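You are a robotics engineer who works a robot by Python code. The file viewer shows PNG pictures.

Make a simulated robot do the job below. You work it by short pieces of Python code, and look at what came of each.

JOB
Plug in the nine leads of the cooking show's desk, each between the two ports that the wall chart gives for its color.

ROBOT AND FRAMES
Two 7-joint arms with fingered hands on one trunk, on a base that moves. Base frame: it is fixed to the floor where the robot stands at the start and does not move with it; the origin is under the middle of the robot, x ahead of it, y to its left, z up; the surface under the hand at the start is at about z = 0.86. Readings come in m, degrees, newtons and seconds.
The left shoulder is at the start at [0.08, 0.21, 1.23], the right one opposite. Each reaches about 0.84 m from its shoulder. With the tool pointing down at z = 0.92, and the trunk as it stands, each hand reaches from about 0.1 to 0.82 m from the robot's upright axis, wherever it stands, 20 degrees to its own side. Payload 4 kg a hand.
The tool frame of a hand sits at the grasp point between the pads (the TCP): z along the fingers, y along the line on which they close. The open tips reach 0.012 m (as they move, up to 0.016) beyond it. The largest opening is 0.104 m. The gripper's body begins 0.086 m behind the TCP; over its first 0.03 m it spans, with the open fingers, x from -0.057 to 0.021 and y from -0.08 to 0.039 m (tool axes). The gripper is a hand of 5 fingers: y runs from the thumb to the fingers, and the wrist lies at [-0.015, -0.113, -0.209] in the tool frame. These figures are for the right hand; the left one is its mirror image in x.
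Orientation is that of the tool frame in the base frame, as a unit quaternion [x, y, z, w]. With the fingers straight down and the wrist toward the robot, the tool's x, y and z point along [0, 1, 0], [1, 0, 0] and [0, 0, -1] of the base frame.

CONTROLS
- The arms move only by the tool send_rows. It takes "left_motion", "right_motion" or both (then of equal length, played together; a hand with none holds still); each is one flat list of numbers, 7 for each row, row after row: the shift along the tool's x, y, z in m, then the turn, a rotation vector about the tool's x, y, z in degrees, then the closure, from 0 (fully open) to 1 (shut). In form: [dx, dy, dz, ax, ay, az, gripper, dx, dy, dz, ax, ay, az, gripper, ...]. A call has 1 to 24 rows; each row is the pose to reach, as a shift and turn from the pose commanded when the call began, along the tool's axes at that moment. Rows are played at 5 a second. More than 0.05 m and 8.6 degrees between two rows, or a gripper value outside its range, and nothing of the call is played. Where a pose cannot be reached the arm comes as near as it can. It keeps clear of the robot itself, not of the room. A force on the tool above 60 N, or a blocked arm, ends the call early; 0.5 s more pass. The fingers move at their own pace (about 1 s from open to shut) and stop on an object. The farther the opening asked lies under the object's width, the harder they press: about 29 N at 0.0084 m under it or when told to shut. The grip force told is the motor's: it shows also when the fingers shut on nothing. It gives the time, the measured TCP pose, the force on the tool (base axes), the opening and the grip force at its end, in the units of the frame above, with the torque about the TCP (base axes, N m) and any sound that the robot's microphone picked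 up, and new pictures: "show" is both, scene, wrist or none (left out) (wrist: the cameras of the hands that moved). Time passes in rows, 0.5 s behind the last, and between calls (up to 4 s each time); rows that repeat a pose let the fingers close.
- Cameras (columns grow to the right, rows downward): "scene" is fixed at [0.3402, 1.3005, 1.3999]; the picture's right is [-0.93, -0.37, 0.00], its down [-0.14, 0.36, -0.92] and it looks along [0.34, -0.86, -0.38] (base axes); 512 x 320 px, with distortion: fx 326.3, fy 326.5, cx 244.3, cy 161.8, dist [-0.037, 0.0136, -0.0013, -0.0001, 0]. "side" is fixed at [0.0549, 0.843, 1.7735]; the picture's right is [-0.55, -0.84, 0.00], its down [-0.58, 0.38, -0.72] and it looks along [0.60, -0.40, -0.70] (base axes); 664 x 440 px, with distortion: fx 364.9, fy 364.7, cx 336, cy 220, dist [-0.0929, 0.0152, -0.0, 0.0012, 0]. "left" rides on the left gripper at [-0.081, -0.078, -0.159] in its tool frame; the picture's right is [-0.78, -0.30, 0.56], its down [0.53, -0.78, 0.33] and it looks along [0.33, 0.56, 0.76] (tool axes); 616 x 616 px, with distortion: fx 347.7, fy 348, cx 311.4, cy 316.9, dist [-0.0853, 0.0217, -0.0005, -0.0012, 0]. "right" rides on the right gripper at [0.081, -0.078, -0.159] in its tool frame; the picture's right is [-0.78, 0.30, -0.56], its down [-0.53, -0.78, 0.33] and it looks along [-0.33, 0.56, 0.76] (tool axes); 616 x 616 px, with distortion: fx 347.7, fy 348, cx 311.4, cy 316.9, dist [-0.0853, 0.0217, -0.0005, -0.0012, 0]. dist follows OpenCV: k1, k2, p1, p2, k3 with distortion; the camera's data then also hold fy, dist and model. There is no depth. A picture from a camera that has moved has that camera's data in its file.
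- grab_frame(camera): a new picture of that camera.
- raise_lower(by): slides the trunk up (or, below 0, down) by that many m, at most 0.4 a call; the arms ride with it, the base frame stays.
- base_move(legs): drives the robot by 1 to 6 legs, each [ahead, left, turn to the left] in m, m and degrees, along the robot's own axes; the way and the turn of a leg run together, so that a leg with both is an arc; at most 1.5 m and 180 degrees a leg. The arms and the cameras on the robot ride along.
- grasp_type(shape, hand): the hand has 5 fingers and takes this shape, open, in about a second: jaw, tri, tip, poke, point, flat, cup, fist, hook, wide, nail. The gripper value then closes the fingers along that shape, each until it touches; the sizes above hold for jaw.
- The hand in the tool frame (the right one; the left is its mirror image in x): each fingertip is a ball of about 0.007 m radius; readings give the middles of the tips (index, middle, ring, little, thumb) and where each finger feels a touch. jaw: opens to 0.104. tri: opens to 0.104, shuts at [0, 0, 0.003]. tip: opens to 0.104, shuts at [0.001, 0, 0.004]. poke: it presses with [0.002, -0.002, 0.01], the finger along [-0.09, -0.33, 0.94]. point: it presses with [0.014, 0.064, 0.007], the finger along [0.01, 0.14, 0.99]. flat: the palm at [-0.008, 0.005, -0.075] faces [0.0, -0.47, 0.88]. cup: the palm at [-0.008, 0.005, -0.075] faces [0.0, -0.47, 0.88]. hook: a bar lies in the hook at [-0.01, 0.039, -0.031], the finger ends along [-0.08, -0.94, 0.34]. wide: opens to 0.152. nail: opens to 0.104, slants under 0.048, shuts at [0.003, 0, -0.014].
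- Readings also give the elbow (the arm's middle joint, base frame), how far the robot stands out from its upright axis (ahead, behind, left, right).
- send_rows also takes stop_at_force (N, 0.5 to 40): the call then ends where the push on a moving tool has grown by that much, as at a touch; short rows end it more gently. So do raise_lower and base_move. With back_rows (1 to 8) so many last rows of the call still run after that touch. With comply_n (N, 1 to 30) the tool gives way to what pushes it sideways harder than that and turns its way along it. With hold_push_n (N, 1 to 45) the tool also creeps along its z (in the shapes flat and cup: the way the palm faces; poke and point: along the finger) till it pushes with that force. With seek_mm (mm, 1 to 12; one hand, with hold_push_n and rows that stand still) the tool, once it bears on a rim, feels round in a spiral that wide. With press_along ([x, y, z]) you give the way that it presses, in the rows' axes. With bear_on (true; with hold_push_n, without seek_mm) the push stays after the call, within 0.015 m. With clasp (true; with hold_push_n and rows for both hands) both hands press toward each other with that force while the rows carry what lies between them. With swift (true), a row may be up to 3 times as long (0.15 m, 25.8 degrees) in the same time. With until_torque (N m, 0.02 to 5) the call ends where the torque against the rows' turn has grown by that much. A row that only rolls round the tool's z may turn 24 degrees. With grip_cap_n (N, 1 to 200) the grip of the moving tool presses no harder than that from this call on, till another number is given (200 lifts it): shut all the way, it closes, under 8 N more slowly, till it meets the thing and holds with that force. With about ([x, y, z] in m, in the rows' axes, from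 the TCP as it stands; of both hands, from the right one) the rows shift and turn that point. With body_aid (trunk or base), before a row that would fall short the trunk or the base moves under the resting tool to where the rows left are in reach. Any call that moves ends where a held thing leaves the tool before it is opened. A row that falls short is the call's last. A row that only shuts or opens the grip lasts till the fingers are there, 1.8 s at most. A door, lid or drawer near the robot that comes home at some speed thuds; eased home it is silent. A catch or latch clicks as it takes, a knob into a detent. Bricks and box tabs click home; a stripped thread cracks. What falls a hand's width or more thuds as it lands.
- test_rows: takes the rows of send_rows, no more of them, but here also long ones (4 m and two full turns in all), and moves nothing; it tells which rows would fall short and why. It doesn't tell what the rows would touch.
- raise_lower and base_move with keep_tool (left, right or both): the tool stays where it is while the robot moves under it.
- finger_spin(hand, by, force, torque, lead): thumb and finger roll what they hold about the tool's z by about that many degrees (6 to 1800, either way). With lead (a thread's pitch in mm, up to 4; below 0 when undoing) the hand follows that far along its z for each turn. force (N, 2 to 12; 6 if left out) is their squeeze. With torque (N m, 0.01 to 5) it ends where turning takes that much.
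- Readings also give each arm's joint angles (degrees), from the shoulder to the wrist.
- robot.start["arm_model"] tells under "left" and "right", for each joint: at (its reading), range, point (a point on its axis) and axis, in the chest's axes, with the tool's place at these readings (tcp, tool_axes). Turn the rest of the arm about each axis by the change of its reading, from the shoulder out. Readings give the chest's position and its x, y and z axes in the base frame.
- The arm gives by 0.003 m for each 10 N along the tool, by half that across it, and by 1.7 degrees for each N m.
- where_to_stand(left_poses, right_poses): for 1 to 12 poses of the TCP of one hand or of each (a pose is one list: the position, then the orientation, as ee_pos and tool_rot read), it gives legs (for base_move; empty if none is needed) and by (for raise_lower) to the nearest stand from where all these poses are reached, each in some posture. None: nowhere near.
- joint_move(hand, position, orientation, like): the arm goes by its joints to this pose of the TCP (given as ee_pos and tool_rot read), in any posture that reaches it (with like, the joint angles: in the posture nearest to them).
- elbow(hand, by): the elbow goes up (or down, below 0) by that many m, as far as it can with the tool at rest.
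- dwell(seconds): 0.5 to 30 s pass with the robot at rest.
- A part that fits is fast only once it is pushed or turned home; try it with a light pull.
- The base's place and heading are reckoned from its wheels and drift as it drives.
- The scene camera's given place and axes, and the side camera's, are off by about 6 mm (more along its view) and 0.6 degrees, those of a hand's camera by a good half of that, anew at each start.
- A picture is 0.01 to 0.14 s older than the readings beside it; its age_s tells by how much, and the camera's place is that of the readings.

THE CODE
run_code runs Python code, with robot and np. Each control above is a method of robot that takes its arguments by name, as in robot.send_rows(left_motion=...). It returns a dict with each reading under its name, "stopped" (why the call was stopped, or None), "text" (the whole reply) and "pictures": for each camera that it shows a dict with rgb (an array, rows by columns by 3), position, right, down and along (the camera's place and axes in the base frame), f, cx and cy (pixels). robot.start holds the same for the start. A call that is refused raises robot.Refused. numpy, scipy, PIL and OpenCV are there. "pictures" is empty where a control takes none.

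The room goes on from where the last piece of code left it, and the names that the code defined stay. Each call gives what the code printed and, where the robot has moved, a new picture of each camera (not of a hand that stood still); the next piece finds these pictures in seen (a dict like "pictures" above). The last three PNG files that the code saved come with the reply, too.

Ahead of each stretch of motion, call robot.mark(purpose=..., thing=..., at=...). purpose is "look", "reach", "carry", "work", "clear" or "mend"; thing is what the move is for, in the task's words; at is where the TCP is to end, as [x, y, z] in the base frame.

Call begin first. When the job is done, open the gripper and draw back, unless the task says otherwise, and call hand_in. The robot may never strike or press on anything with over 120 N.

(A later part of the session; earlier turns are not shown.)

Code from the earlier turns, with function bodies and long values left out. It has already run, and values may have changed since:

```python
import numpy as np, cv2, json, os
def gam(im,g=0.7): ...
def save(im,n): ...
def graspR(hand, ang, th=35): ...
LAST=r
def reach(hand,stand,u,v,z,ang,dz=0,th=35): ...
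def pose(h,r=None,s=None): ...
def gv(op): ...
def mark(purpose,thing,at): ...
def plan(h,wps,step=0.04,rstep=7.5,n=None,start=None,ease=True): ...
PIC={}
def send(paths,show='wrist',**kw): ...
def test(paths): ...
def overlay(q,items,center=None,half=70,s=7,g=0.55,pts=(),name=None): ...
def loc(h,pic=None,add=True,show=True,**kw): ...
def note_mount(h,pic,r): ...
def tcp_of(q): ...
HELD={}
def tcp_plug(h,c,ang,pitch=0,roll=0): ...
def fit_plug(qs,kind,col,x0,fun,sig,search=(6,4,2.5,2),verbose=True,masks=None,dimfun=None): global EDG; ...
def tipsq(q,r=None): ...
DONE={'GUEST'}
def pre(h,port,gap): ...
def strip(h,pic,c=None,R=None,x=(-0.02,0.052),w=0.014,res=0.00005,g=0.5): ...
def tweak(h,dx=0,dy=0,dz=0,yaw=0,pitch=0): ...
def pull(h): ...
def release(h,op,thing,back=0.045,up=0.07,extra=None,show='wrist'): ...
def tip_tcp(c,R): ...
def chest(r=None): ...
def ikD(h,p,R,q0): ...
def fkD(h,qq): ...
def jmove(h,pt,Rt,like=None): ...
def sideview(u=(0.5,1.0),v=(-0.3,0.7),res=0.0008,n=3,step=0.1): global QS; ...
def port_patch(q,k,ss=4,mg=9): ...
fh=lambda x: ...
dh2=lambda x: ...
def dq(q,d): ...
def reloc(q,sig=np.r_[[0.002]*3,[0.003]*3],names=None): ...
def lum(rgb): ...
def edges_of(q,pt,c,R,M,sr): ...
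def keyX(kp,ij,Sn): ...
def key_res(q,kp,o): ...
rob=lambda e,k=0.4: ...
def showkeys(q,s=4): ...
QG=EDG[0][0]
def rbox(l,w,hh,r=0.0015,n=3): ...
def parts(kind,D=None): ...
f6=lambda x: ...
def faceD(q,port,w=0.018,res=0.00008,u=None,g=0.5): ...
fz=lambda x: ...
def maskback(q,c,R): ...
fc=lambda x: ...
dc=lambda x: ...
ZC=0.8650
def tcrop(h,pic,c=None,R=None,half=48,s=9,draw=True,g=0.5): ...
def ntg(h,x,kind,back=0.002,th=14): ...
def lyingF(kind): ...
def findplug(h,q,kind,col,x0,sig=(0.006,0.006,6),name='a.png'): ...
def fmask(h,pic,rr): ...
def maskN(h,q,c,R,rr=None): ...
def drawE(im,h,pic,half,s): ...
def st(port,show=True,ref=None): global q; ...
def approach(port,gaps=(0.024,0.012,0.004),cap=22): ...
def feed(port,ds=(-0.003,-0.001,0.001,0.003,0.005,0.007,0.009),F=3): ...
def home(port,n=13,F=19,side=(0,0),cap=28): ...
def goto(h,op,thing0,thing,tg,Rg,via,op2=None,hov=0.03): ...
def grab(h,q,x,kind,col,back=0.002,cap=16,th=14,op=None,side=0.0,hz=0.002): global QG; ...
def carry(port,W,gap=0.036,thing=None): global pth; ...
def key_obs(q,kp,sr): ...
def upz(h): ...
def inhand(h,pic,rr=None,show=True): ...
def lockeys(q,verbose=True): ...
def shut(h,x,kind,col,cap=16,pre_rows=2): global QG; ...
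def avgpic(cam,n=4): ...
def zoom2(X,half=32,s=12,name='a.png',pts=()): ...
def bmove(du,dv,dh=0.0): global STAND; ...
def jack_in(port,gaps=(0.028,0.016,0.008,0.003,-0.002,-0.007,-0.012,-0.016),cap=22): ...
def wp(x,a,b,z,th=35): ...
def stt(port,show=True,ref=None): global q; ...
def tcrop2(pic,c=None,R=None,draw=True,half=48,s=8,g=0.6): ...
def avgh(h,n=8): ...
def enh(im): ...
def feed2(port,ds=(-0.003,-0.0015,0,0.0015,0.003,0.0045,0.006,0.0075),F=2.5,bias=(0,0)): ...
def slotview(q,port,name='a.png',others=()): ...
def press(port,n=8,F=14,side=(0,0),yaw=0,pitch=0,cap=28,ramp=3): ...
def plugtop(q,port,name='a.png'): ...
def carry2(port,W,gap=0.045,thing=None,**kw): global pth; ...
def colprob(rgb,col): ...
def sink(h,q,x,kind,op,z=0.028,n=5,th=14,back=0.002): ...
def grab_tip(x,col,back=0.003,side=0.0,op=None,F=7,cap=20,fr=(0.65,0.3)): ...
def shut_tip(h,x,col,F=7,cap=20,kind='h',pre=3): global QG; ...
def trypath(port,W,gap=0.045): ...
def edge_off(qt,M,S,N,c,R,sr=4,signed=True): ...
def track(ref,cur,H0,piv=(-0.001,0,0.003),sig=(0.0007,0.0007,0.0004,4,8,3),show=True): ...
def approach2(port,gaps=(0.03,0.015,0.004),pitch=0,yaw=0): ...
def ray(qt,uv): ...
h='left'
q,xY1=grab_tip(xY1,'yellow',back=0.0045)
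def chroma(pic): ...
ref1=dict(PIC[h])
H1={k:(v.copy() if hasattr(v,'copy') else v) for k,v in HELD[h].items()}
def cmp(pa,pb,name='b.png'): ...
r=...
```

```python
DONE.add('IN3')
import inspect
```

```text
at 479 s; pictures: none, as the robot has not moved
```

```python
save(sideview(),'a.png')
save(sideview(u=(0.58,0.86),v=(-0.15,0.30),res=0.0004,n=6,step=0.05),'b.png')
S=[robot.grab_frame(camera='scene')['pictures']['scene'] for i in range(3)]
im=np.mean([s['rgb'] for s in S],0).astype(np.uint8); save(cv2.resize(im,None,fx=2.5,fy=2.5,interpolation=cv2.INTER_CUBIC),'c.png')
print(pose('left')[0],pose('right')[0])
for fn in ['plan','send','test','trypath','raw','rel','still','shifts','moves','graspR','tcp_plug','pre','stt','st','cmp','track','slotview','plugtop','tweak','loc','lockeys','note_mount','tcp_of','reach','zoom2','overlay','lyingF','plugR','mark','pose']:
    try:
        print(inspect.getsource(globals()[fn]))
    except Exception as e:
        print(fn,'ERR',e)
```

```text
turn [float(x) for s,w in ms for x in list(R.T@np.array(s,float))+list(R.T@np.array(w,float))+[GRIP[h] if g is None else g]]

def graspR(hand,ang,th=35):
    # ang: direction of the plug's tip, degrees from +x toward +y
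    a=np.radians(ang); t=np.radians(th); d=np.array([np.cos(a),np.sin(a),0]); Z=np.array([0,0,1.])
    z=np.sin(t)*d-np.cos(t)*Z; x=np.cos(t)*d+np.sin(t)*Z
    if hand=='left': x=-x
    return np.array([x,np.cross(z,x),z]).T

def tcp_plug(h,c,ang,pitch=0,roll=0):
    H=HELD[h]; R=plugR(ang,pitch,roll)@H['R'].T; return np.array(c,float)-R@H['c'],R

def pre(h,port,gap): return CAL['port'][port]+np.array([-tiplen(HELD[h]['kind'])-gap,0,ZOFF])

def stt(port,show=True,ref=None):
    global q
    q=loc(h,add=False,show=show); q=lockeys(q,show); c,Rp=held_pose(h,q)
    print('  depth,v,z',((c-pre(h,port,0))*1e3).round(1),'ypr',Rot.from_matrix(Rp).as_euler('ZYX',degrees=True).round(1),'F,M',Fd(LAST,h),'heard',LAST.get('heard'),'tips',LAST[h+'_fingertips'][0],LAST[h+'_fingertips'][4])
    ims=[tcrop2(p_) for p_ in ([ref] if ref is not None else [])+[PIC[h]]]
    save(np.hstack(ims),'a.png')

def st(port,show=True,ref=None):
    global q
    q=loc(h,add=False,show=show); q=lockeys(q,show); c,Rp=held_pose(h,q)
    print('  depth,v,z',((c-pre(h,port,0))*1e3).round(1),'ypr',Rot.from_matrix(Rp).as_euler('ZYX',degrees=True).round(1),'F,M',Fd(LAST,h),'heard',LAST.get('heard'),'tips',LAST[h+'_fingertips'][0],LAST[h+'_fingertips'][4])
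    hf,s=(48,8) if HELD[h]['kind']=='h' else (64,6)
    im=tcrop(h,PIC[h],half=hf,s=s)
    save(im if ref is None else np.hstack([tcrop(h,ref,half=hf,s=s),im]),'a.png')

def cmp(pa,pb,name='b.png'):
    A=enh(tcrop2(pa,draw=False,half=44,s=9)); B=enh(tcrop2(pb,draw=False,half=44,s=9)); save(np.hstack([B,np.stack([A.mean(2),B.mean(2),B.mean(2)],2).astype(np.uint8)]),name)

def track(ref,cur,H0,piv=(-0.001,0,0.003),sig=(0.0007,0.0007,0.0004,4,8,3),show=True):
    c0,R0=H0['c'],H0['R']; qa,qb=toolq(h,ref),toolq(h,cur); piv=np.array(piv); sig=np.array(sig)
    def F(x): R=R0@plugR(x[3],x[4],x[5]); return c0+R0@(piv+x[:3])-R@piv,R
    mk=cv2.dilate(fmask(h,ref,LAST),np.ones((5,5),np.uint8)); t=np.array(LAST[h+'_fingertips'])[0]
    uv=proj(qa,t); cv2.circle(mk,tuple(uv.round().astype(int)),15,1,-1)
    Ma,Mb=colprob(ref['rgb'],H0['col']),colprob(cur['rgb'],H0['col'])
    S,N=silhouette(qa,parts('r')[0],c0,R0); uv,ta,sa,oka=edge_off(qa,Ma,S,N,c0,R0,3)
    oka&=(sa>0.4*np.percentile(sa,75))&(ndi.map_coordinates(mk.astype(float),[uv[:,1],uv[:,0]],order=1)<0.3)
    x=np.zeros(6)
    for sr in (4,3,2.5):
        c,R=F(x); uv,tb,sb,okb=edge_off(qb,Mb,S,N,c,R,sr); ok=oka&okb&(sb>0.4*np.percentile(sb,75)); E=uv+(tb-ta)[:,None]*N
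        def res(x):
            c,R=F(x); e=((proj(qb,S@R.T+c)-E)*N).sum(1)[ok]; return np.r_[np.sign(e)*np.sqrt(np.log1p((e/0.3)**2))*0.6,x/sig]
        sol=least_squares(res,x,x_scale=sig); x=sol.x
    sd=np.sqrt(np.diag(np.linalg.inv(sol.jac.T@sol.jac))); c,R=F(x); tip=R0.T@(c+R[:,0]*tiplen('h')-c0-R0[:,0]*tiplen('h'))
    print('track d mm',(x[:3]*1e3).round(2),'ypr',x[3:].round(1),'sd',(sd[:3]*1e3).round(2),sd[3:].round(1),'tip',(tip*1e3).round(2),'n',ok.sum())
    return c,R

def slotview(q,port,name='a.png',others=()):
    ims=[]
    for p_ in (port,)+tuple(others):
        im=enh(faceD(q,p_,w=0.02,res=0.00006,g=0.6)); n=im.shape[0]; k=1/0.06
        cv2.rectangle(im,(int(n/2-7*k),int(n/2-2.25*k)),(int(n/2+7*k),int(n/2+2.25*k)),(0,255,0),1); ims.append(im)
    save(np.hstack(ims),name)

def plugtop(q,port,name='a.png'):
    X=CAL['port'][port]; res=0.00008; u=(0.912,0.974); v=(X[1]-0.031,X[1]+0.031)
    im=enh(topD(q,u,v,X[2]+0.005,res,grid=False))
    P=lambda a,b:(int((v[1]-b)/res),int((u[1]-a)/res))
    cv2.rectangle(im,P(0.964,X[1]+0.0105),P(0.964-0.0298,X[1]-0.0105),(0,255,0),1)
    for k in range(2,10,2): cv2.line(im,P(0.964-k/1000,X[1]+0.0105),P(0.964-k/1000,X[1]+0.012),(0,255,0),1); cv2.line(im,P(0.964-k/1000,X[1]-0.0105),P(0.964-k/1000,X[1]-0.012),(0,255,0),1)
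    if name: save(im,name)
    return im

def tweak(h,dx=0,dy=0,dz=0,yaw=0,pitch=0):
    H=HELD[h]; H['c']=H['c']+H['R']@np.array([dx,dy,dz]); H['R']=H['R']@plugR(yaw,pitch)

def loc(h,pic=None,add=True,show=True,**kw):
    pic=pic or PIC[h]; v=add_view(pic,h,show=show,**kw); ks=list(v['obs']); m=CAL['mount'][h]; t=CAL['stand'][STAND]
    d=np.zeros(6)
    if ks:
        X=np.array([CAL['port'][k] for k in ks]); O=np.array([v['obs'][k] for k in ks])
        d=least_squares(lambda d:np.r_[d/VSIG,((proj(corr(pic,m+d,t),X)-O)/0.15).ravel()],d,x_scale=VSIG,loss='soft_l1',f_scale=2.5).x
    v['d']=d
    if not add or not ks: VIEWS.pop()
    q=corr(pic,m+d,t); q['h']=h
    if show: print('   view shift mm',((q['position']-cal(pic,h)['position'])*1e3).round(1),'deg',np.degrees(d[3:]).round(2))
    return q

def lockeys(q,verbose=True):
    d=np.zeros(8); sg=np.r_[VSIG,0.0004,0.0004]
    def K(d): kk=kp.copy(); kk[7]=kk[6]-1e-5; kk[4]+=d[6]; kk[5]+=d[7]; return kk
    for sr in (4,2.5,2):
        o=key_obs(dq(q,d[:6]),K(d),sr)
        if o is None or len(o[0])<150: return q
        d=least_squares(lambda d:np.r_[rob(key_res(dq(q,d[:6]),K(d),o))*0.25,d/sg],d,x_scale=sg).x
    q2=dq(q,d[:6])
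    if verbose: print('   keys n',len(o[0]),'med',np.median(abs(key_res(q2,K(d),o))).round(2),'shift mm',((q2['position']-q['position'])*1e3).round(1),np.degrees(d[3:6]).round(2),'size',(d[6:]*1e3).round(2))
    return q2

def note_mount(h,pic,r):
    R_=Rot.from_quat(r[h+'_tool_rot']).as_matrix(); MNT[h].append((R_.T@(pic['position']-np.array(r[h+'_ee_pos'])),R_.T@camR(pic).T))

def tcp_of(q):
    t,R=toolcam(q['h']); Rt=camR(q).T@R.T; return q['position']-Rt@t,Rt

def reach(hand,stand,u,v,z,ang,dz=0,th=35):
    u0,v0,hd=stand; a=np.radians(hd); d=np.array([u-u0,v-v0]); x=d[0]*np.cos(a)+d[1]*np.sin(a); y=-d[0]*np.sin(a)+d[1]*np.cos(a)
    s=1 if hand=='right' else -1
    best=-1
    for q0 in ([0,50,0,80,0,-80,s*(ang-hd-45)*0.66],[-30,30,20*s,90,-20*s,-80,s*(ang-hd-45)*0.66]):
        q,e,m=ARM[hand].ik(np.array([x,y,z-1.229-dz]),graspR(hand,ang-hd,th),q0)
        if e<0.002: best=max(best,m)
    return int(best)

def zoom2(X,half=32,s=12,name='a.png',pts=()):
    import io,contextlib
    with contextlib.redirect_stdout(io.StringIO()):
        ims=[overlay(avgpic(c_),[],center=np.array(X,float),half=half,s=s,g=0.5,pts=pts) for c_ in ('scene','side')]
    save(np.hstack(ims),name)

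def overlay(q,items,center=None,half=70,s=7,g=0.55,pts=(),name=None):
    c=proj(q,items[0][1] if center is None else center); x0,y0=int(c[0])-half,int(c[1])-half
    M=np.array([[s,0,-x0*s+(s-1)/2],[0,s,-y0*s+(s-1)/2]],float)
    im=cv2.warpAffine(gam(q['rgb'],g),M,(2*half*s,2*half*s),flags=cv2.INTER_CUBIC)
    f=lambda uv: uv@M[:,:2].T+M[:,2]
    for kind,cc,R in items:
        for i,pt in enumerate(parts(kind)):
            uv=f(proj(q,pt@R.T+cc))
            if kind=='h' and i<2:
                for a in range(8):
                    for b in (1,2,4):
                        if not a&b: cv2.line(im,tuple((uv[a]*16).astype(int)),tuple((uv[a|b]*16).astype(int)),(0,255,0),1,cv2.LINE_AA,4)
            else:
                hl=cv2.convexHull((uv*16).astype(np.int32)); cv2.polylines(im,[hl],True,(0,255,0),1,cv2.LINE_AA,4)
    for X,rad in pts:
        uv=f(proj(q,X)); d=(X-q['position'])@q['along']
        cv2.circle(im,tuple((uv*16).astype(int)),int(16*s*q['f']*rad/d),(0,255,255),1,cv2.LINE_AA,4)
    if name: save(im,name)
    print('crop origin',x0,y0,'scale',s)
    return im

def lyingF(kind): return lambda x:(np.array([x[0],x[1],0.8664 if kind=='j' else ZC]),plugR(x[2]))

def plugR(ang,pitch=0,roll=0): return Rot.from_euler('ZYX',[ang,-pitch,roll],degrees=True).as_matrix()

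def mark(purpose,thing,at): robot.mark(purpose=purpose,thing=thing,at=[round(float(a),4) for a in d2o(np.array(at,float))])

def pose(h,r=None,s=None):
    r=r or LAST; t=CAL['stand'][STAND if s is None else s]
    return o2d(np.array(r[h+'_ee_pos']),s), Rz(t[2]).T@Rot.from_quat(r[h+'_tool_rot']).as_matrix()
at 479 s; pictures: a.png, b.png, c.png
```

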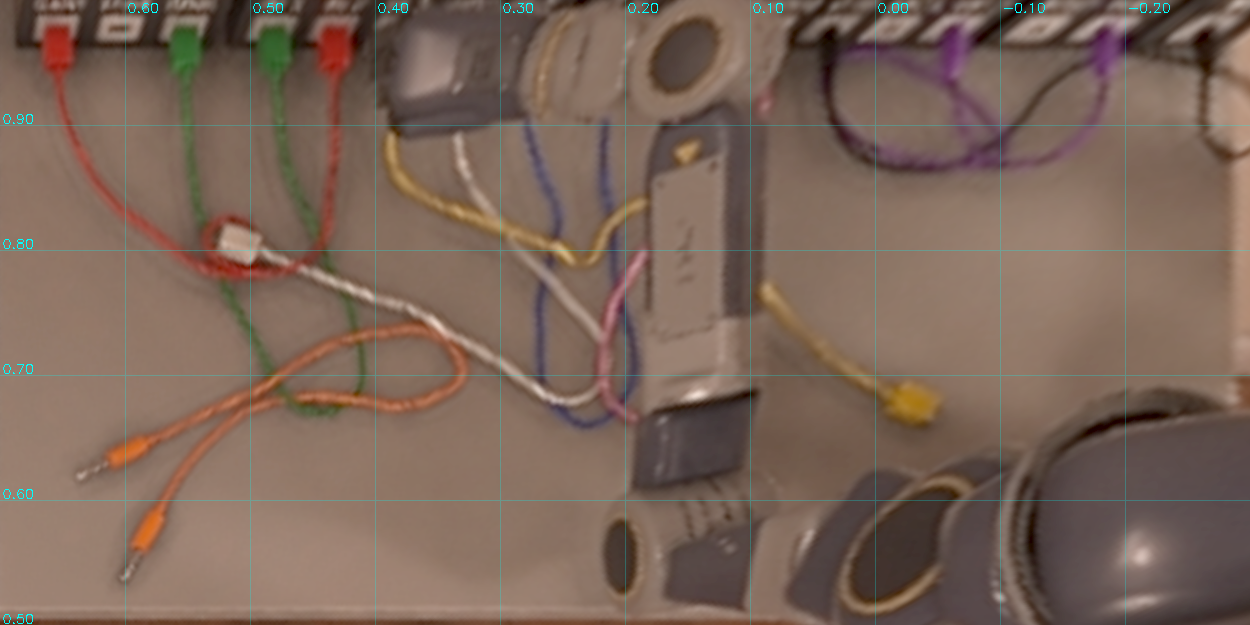

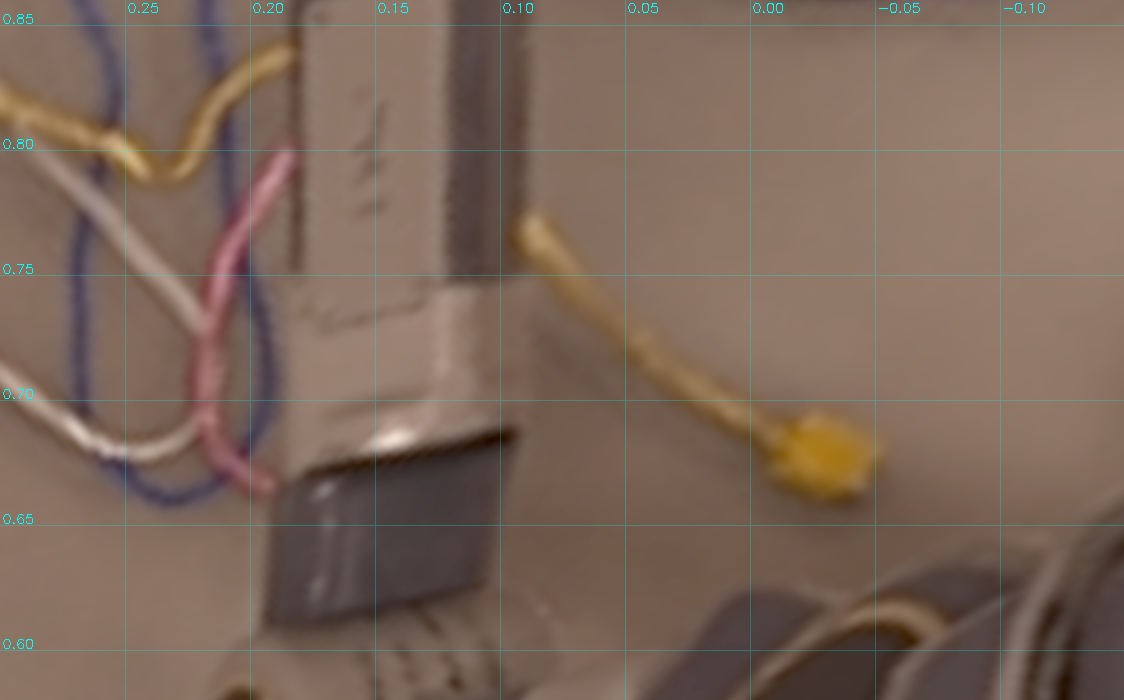

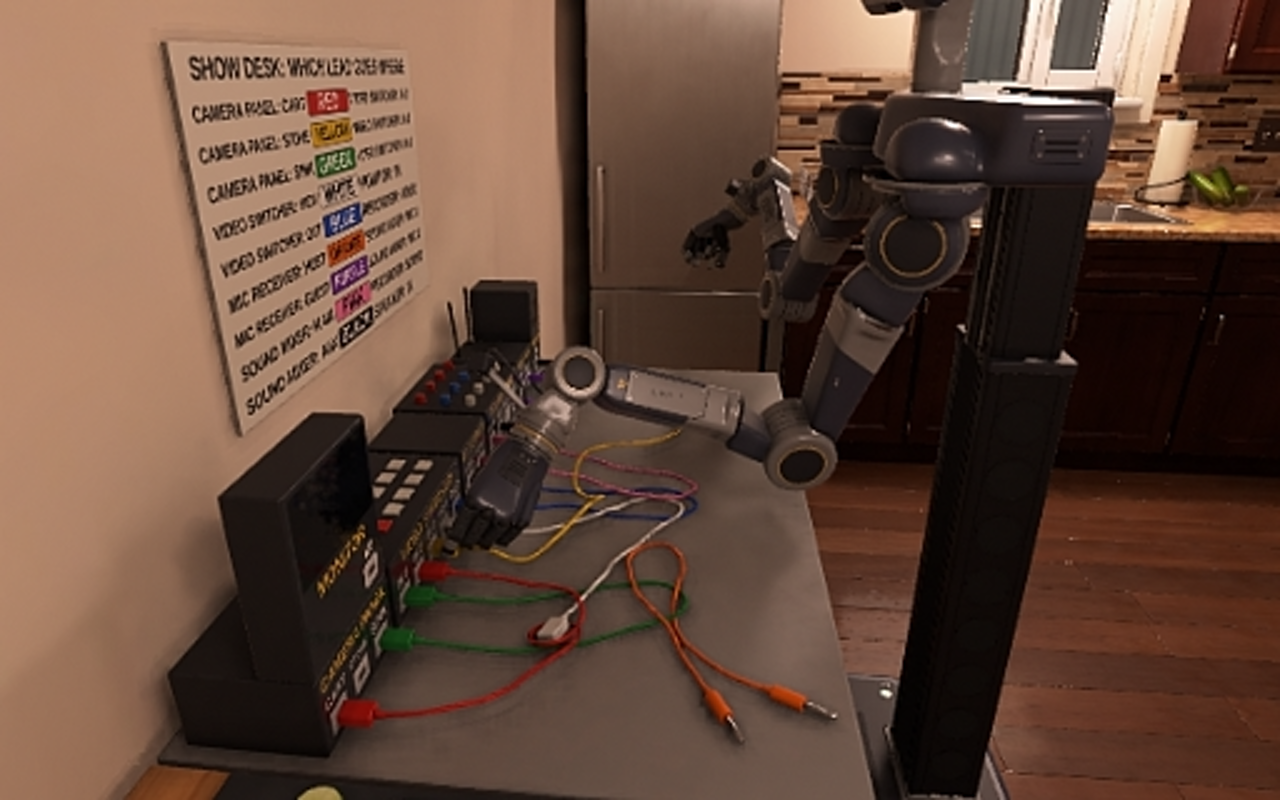

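```python
zoom2([0.677,-0.03,ZC],half=26,s=16)
print(pose('left')[0],pose('right')[0],LAST['left_joints'] if 'left_joints' in LAST else list(LAST.keys()))
```

```text
[0.9427 0.3905 0.89  ] [ 0.6607 -0.576   0.9854] ['stopped', 'text', 't', 'left_ee_pos', 'left_tool_rot', 'left_wrist_force', 'left_mean force', 'left_moment', 'left_opening', 'left_grip_force', 'left_shape', 'left_fingertips', 'left_touch', 'left_joint angles', 'left_elbow', 'right_ee_pos', 'right_tool_rot', 'right_wrist_force', 'right_mean force', 'right_moment', 'right_opening', 'right_grip_force', 'right_shape', 'right_fingertips', 'right_joint angles', 'right_elbow', "left joints allow a turn about the tool's z of", 'trunk travel left (down, up)', 'robot x, y, heading', 'stands out', 'chest position', 'chest axes', 'pictures']
at 479 s; pictures: a.png
```

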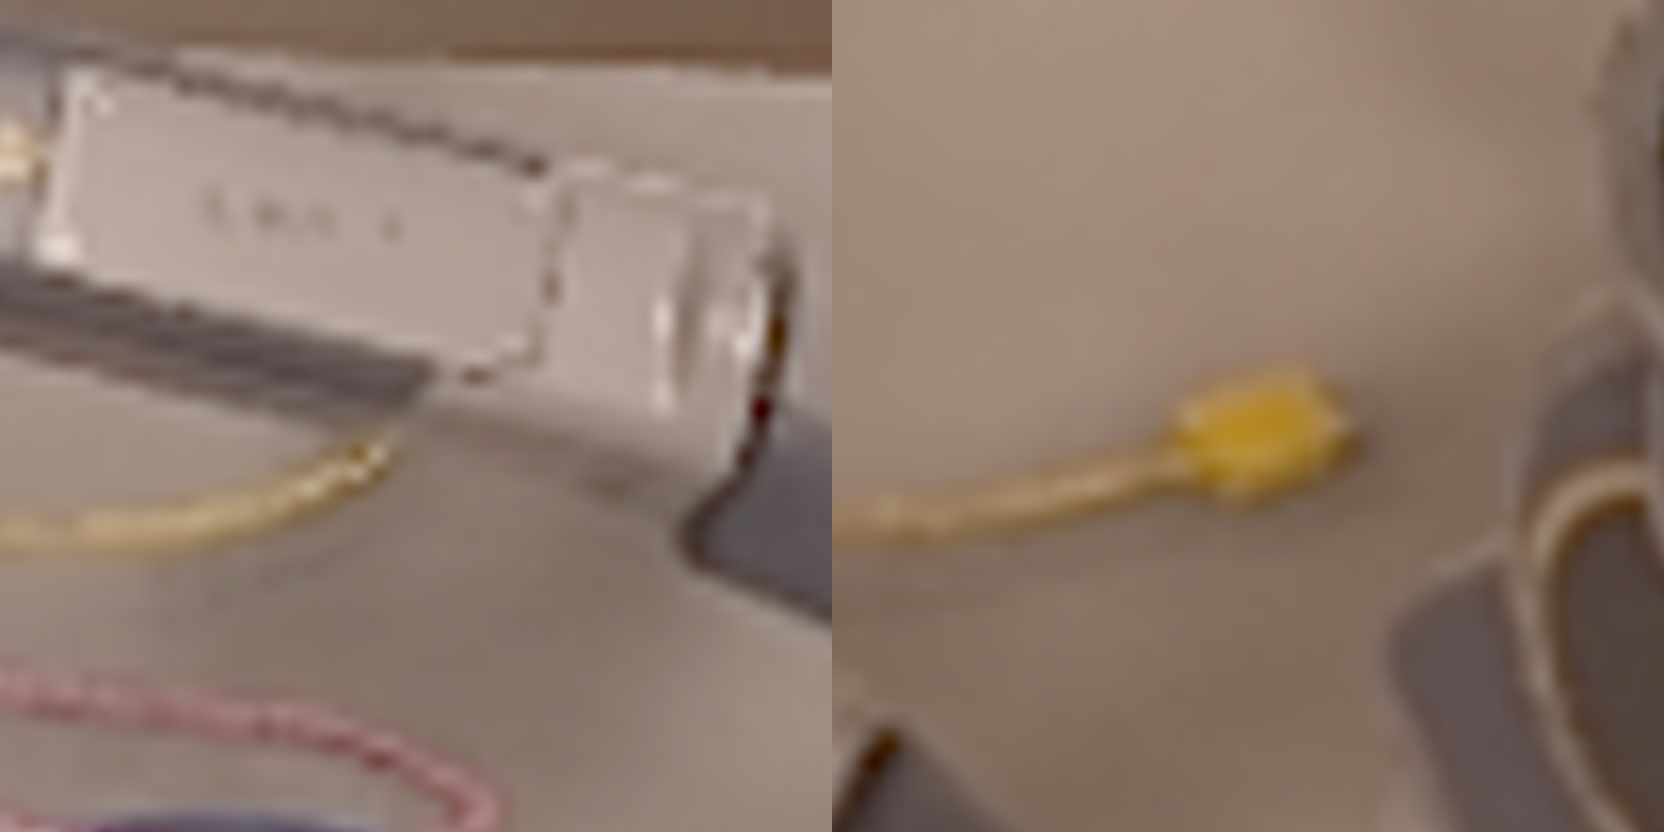

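```python
x=np.array([0.678,-0.029,-112.])
tg,Rg=wp(x,-0.003,0,0.0105)
via=[([0.87,0.30,0.97],graspR(h,-25,35)),([0.77,0.10,0.965],graspR(h,-80,35))]
pth=plan(h,[(np.array(a,float),b,gv(0.03)) for a,b in via]+[(tg+[0,0,0.035],Rg,gv(0.03)),(tg,Rg,gv(0.03))])
print(len(pth)); _=test({h:pth})
for a in (-100,-112,-120): print(a,reach('left',(0.349,0.047,0),0.678,-0.029,0.872,a))
```

```text
18
every row is in reach
left fingertips at the last pose, as now bent (base frame): [[0.681, 0.143, 0.871], [0.669, 0.187, 0.917], [0.669, 0.206, 0.914], [0.67, 0.219, 0.911], [0.652, 0.146, 0.873]]
-100 31
-112 34
-120 37
at 479 s; pictures: scene, side
```

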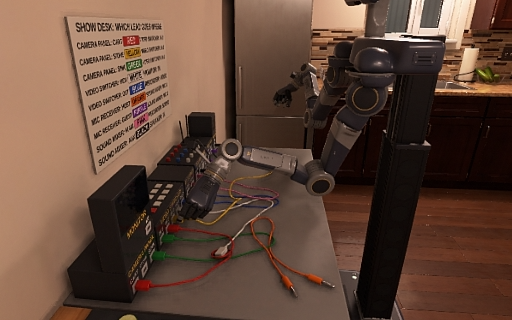

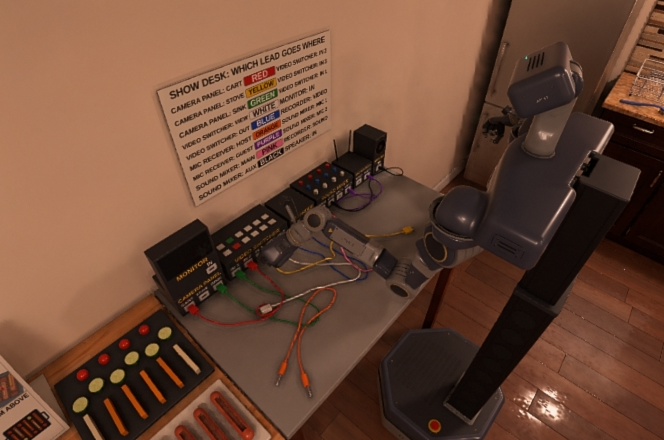

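```python
q=goto(h,0.027,'yellow lead','yellow lead',tg,Rg,via,op2=0.03,hov=0.035)
avgh(h,4); q=lockeys(loc(h,add=False))
f=lyingF('h')
x=fit_plug(q,'r','yellow',x,f,[0.01,0.01,12],search=(14,8,4,2.5,2),masks=[fmask(h,q,LAST)])
overlay(q,[('h',)+f(x)],half=70,s=7,name='a.png',pts=tipsq(q))
zoom2([x[0],x[1],ZC],half=22,s=16,name='b.png')
```

```text
left t 482.0 pos [0.8026, 0.614, 0.915] F [0.2, 0.9, -0.1] M [-0.02, 0.0, 0.0] open 0.0254 grip 0.0 q [-18.3, 26.5, 29.7, 89.1, -44.9, -73.4, 88.1] elb [0.47, 0.3378, 0.9478]
  stopped: None {"left joints allow a turn about the tool's z of": [300.0, -150.0]}
   D [0.932  0.3903 0.915 ] err mm [-2.7 -0.1  1. ] deg [0. 0. 0.] rows 4
left t 486.1 pos [0.6687, 0.1499, 0.9082] F [0.6, -0.4, 0.8] M [0.03, 0.0, -0.02] open 0.0267 grip 0.0 q [-38.1, -3.4, 8.1, 118.3, 22.8, -70.7, 22.4] elb [0.3184, 0.3661, 0.9266]
  stopped: None {"left joints allow a turn about the tool's z of": [210.0, -60.0]}
   D [ 0.6824 -0.0232  0.9082] err mm [ 1.9  1.3 -0.2] deg [-0.  -0.   0.1] rows 17
left 2 MIC1(1.1,0.3|0.99) HOST(0.5,0.5|0.99)
   view shift mm [-0.5  0.6  0.8] deg [ 0.01 -0.03  0.  ]
left 2 MIC1(1.1,0.3|0.99) HOST(0.5,0.5|0.99)
   view shift mm [-0.5  0.6  0.8] deg [ 0.01 -0.03  0.  ]
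yellow fit [   0.6776   -0.0291 -115.9026] n 72 inl 69 med px 0.08
crop origin 256 343 scale 7
at 486 s; pictures: scene, left, side, a.png, b.png
```

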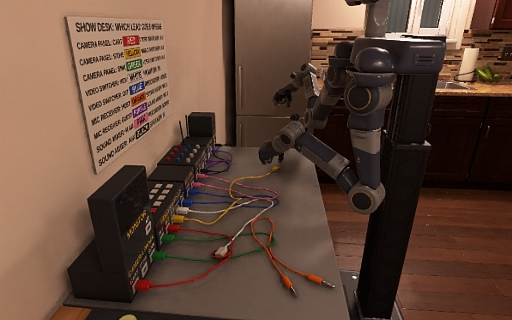

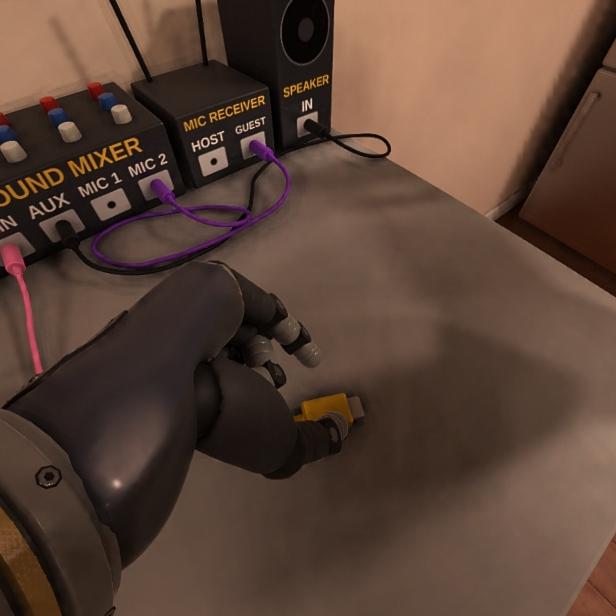

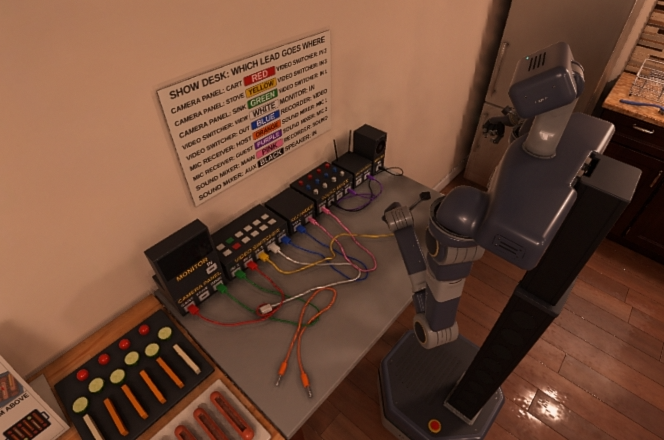

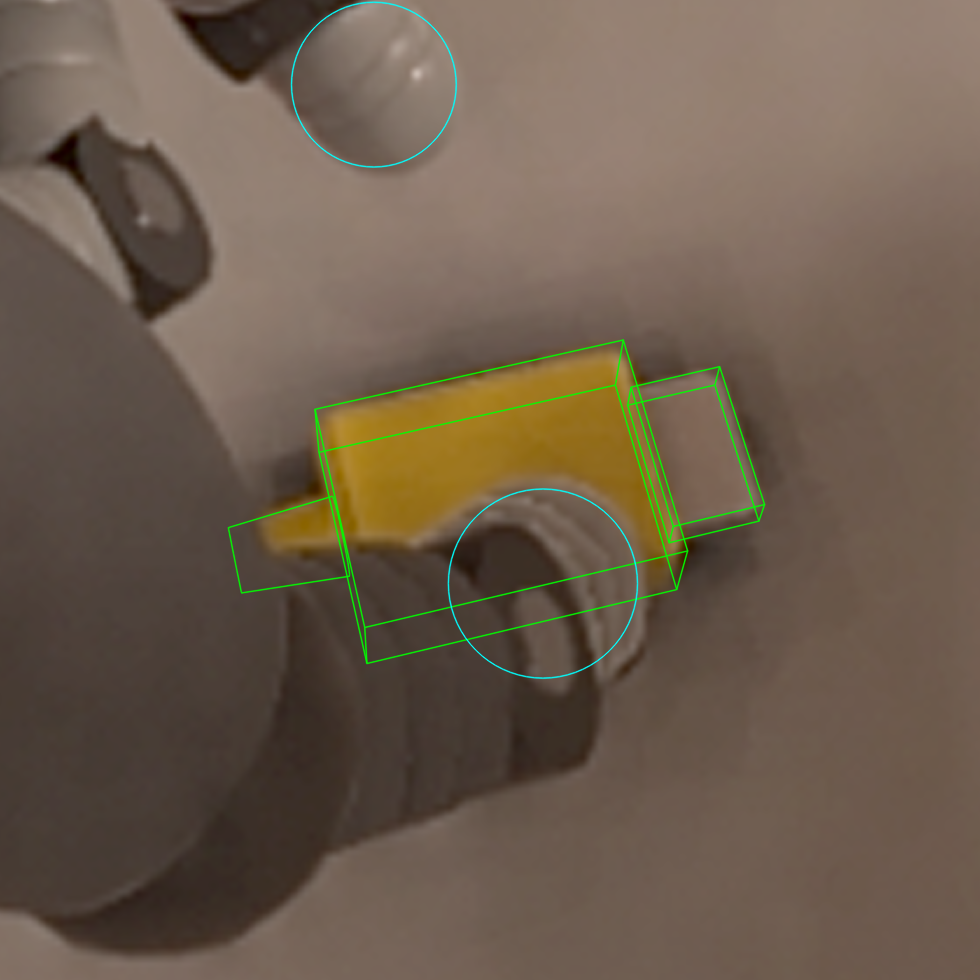

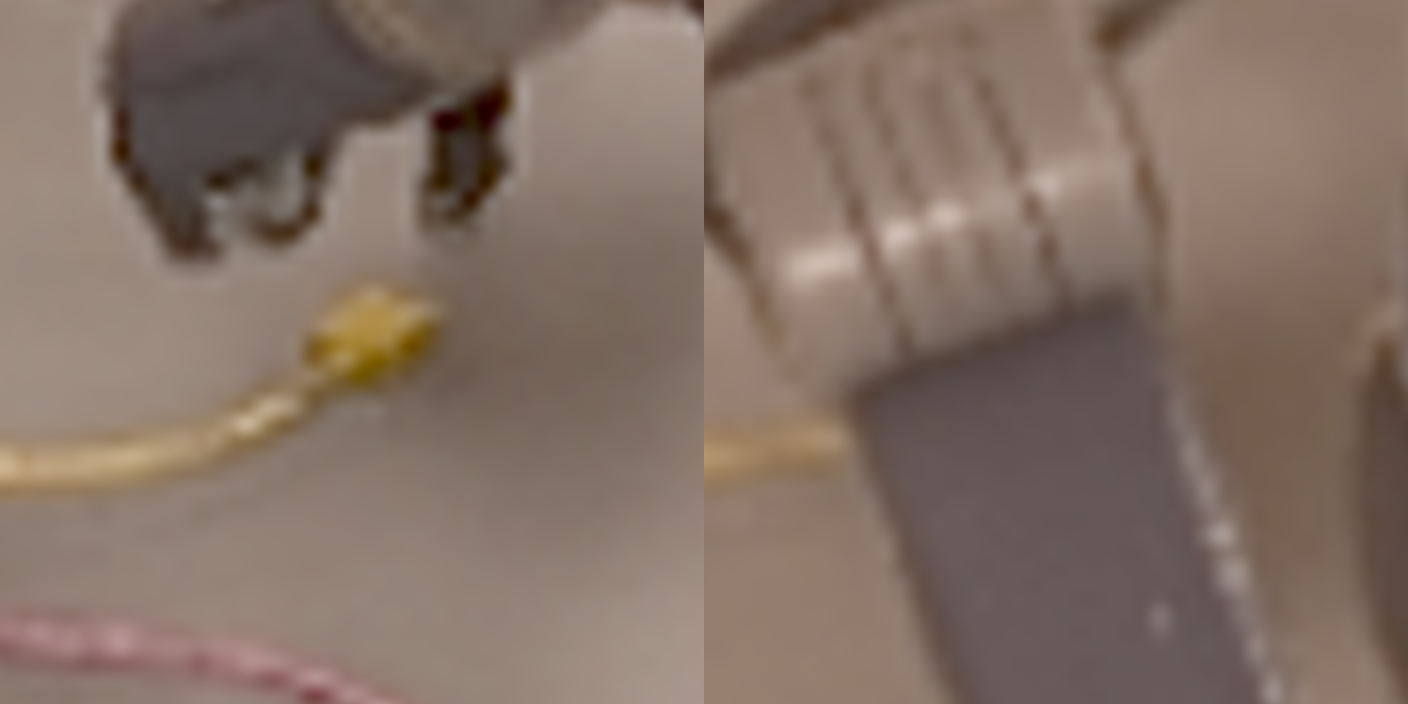

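```python
TH=35
q,x=grab_tip(x,'yellow',back=0.0035)
import copy
H0=copy.deepcopy(HELD[h]); print(H0)
```

```text
left t 487.9 pos [0.6663, 0.1475, 0.8745] F [0.2, -0.5, 0.1] M [0.04, 0.0, 0.0] open 0.0267 grip 0.0 q [-37.3, -5.1, 8.6, 112.9, 27.6, -66.3, 14.7] elb [0.3096, 0.3705, 0.9271]
  stopped: None {"left joints allow a turn about the tool's z of": [200.0, -80.0]}
   D [ 0.6795 -0.0249  0.8745] F desk [ 0.1 -0.5  0.1]
left t 489.6 pos [0.6686, 0.1476, 0.8719] F [1.3, 0.4, 6.0] M [-0.03, -0.05, 0.0] open 0.0151 grip 20.4 q [-37.2, -5.4, 8.6, 112.3, 28.1, -65.2, 14.0] elb [0.3095, 0.3705, 0.9266]
  stopped: None {'left_mean force': [0.62, 0.21, 5.76], 'left_touch': [[0.0008, 0.011, 0.0054], None, None, None, [-0.0014, -0.0116, 0.0048]], 'right_mean force': [0.15, 0.25, -0.15], "left joints allow a turn about the tool's z of": [200.0, -80.0]}
   D [ 0.6817 -0.0254  0.8719] tips [-0.0009, 0.0145, 0.0037] [-0.001, -0.016, 0.0033]
[[-0.0009, 0.0145, 0.0037], [0.0097, -0.003, -0.0506], [0.0246, -0.007, -0.0584], [0.0359, -0.0078, -0.0635], [-0.001, -0.016, 0.0033]]
left 2 MIC1(0.6,-0.5|0.99) HOST(0.4,-0.6|0.99)
   view shift mm [-0.1  0.5 -0.1] deg [-0.04 -0.03  0.02]
yellow fit [   0.679    -0.0293 -117.9835] n 93 inl 76 med px 0.23
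in hand: centre [ 0.4 -0.6  8.5] skew yaw,pitch(-up),roll [-2.4  0.1 -0.2]
crop origin 263 330 scale 8
[-2.3 14.9  4.7]
[ -1.2 -15.5   5. ]
up -0.007205394863617931
{'kind': 'h', 'col': 'yellow', 'c': array([ 0.0004, -0.0006,  0.0085]), 'R': array([[-0.8172, -0.0328, -0.5754],
       [-0.0427,  0.9991,  0.0036],
       [ 0.5747,  0.0275, -0.8179]])}
at 490 s; pictures: scene, left, side, a.png
```

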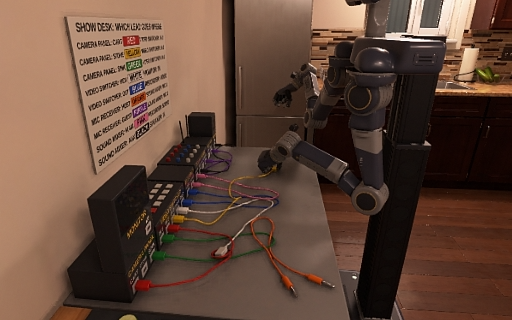

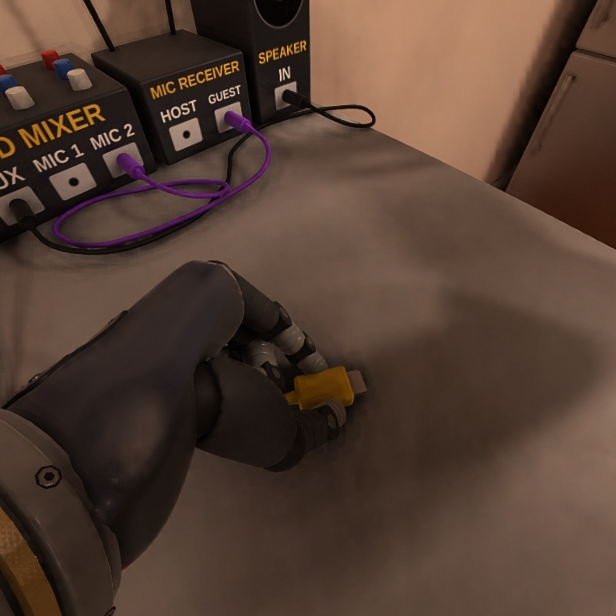

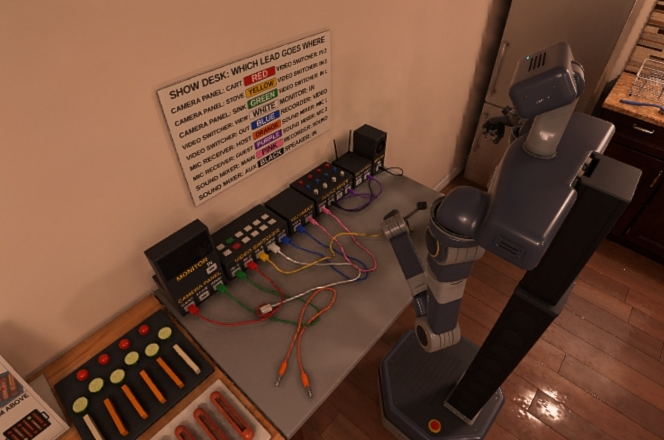

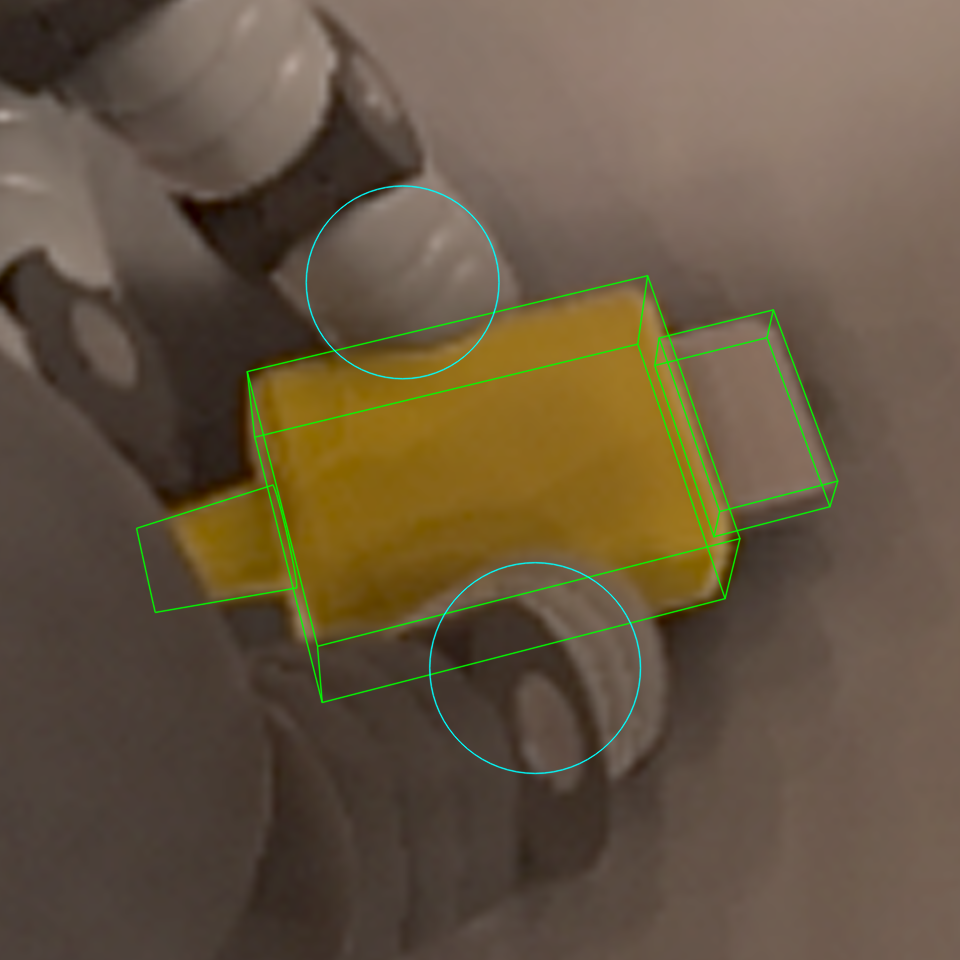

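```python
W=[([0.683,-0.022,0.895],-116),([0.72,0.05,0.945],-102),([0.775,0.19,0.96],-72),([0.80,0.33,0.96],-42),([0.825,0.48,0.95],-15),([0.86,0.59,0.915],0)]
_=trypath('STOVE',W)
```

```text
21
every row is in reach
left fingertips at the last pose, as now bent (base frame): [[0.707, 0.828, 0.885], [0.675, 0.8, 0.923], [0.659, 0.791, 0.921], [0.647, 0.786, 0.92], [0.716, 0.8, 0.886]]
at 490 s; pictures: scene, side
```

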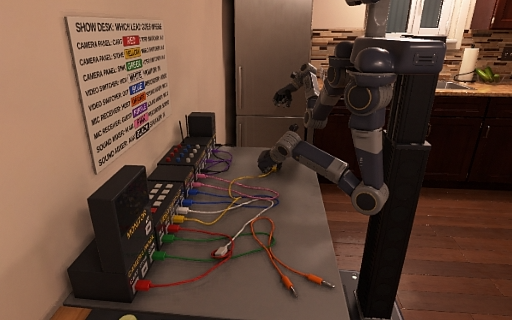

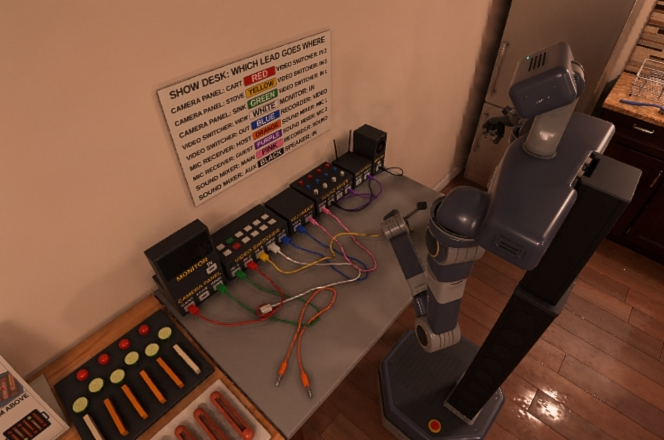

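```python
st0=tcp_of(q); p0,R0=pose(h)
pth=plan(h,[tcp_plug(h,np.array(w[0],float),*w[1:])+(1,) for w in W[:4]+[([0.82,0.45,0.953],-20)]],start=st0)
mark('carry','yellow lead, plug to STOVE',tcp_plug(h,pre(h,'STOVE',0.045),0)[0])
pth=[(p_+(p0-st0[0]),R_,g_) for p_,R_,g_ in pth]
r=send({h:pth}); note_mount(h,PIC[h],r); avgh(h,4); q=lockeys(loc(h,add=False)); cmp(QG,PIC[h],'a.png'); save(sideview(),'b.png')
S=[robot.grab_frame(camera='scene')['pictures']['scene'] for i in range(3)]
im=np.mean([s['rgb'] for s in S],0).astype(np.uint8); save(cv2.resize(gam(im,0.7)[130:310,110:350],None,fx=5,fy=5,interpolation=cv2.INTER_CUBIC),'c.png')
```

```text
left t 493.4 pos [0.6751, 0.6445, 0.9575] F [1.1, 0.0, -0.4] M [0.01, -0.01, 0.01] open 0.0149 grip 8.7 q [-2.4, 11.8, 36.1, 117.1, -6.8, -77.1, 47.1] elb [0.3996, 0.3502, 0.9257]
  stopped: None {'left_touch': [[-0.0003, 0.009, 0.0041], None, None, None, [-0.0008, -0.0118, 0.003]], "left joints allow a turn about the tool's z of": [240.0, -200.0]}
   D [0.8168 0.4529 0.9575] err mm [ 0.7  0.9 -2.4] deg [ 0.2  0.4 -0.2] rows 16
left 2 STOVE(0.6,-0.7|0.99) MON(1.1,-0.7|0.97)
   view shift mm [-0.7  0.4 -0.4] deg [-0.06  0.01 -0.03]
   keys n 517 med 0.17 shift mm [-0.4 -0.3  0.7] [ 0. -0.  0.] size [0.11 0.12]
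at 495 s; pictures: scene, left, side, a.png, b.png, c.png
```

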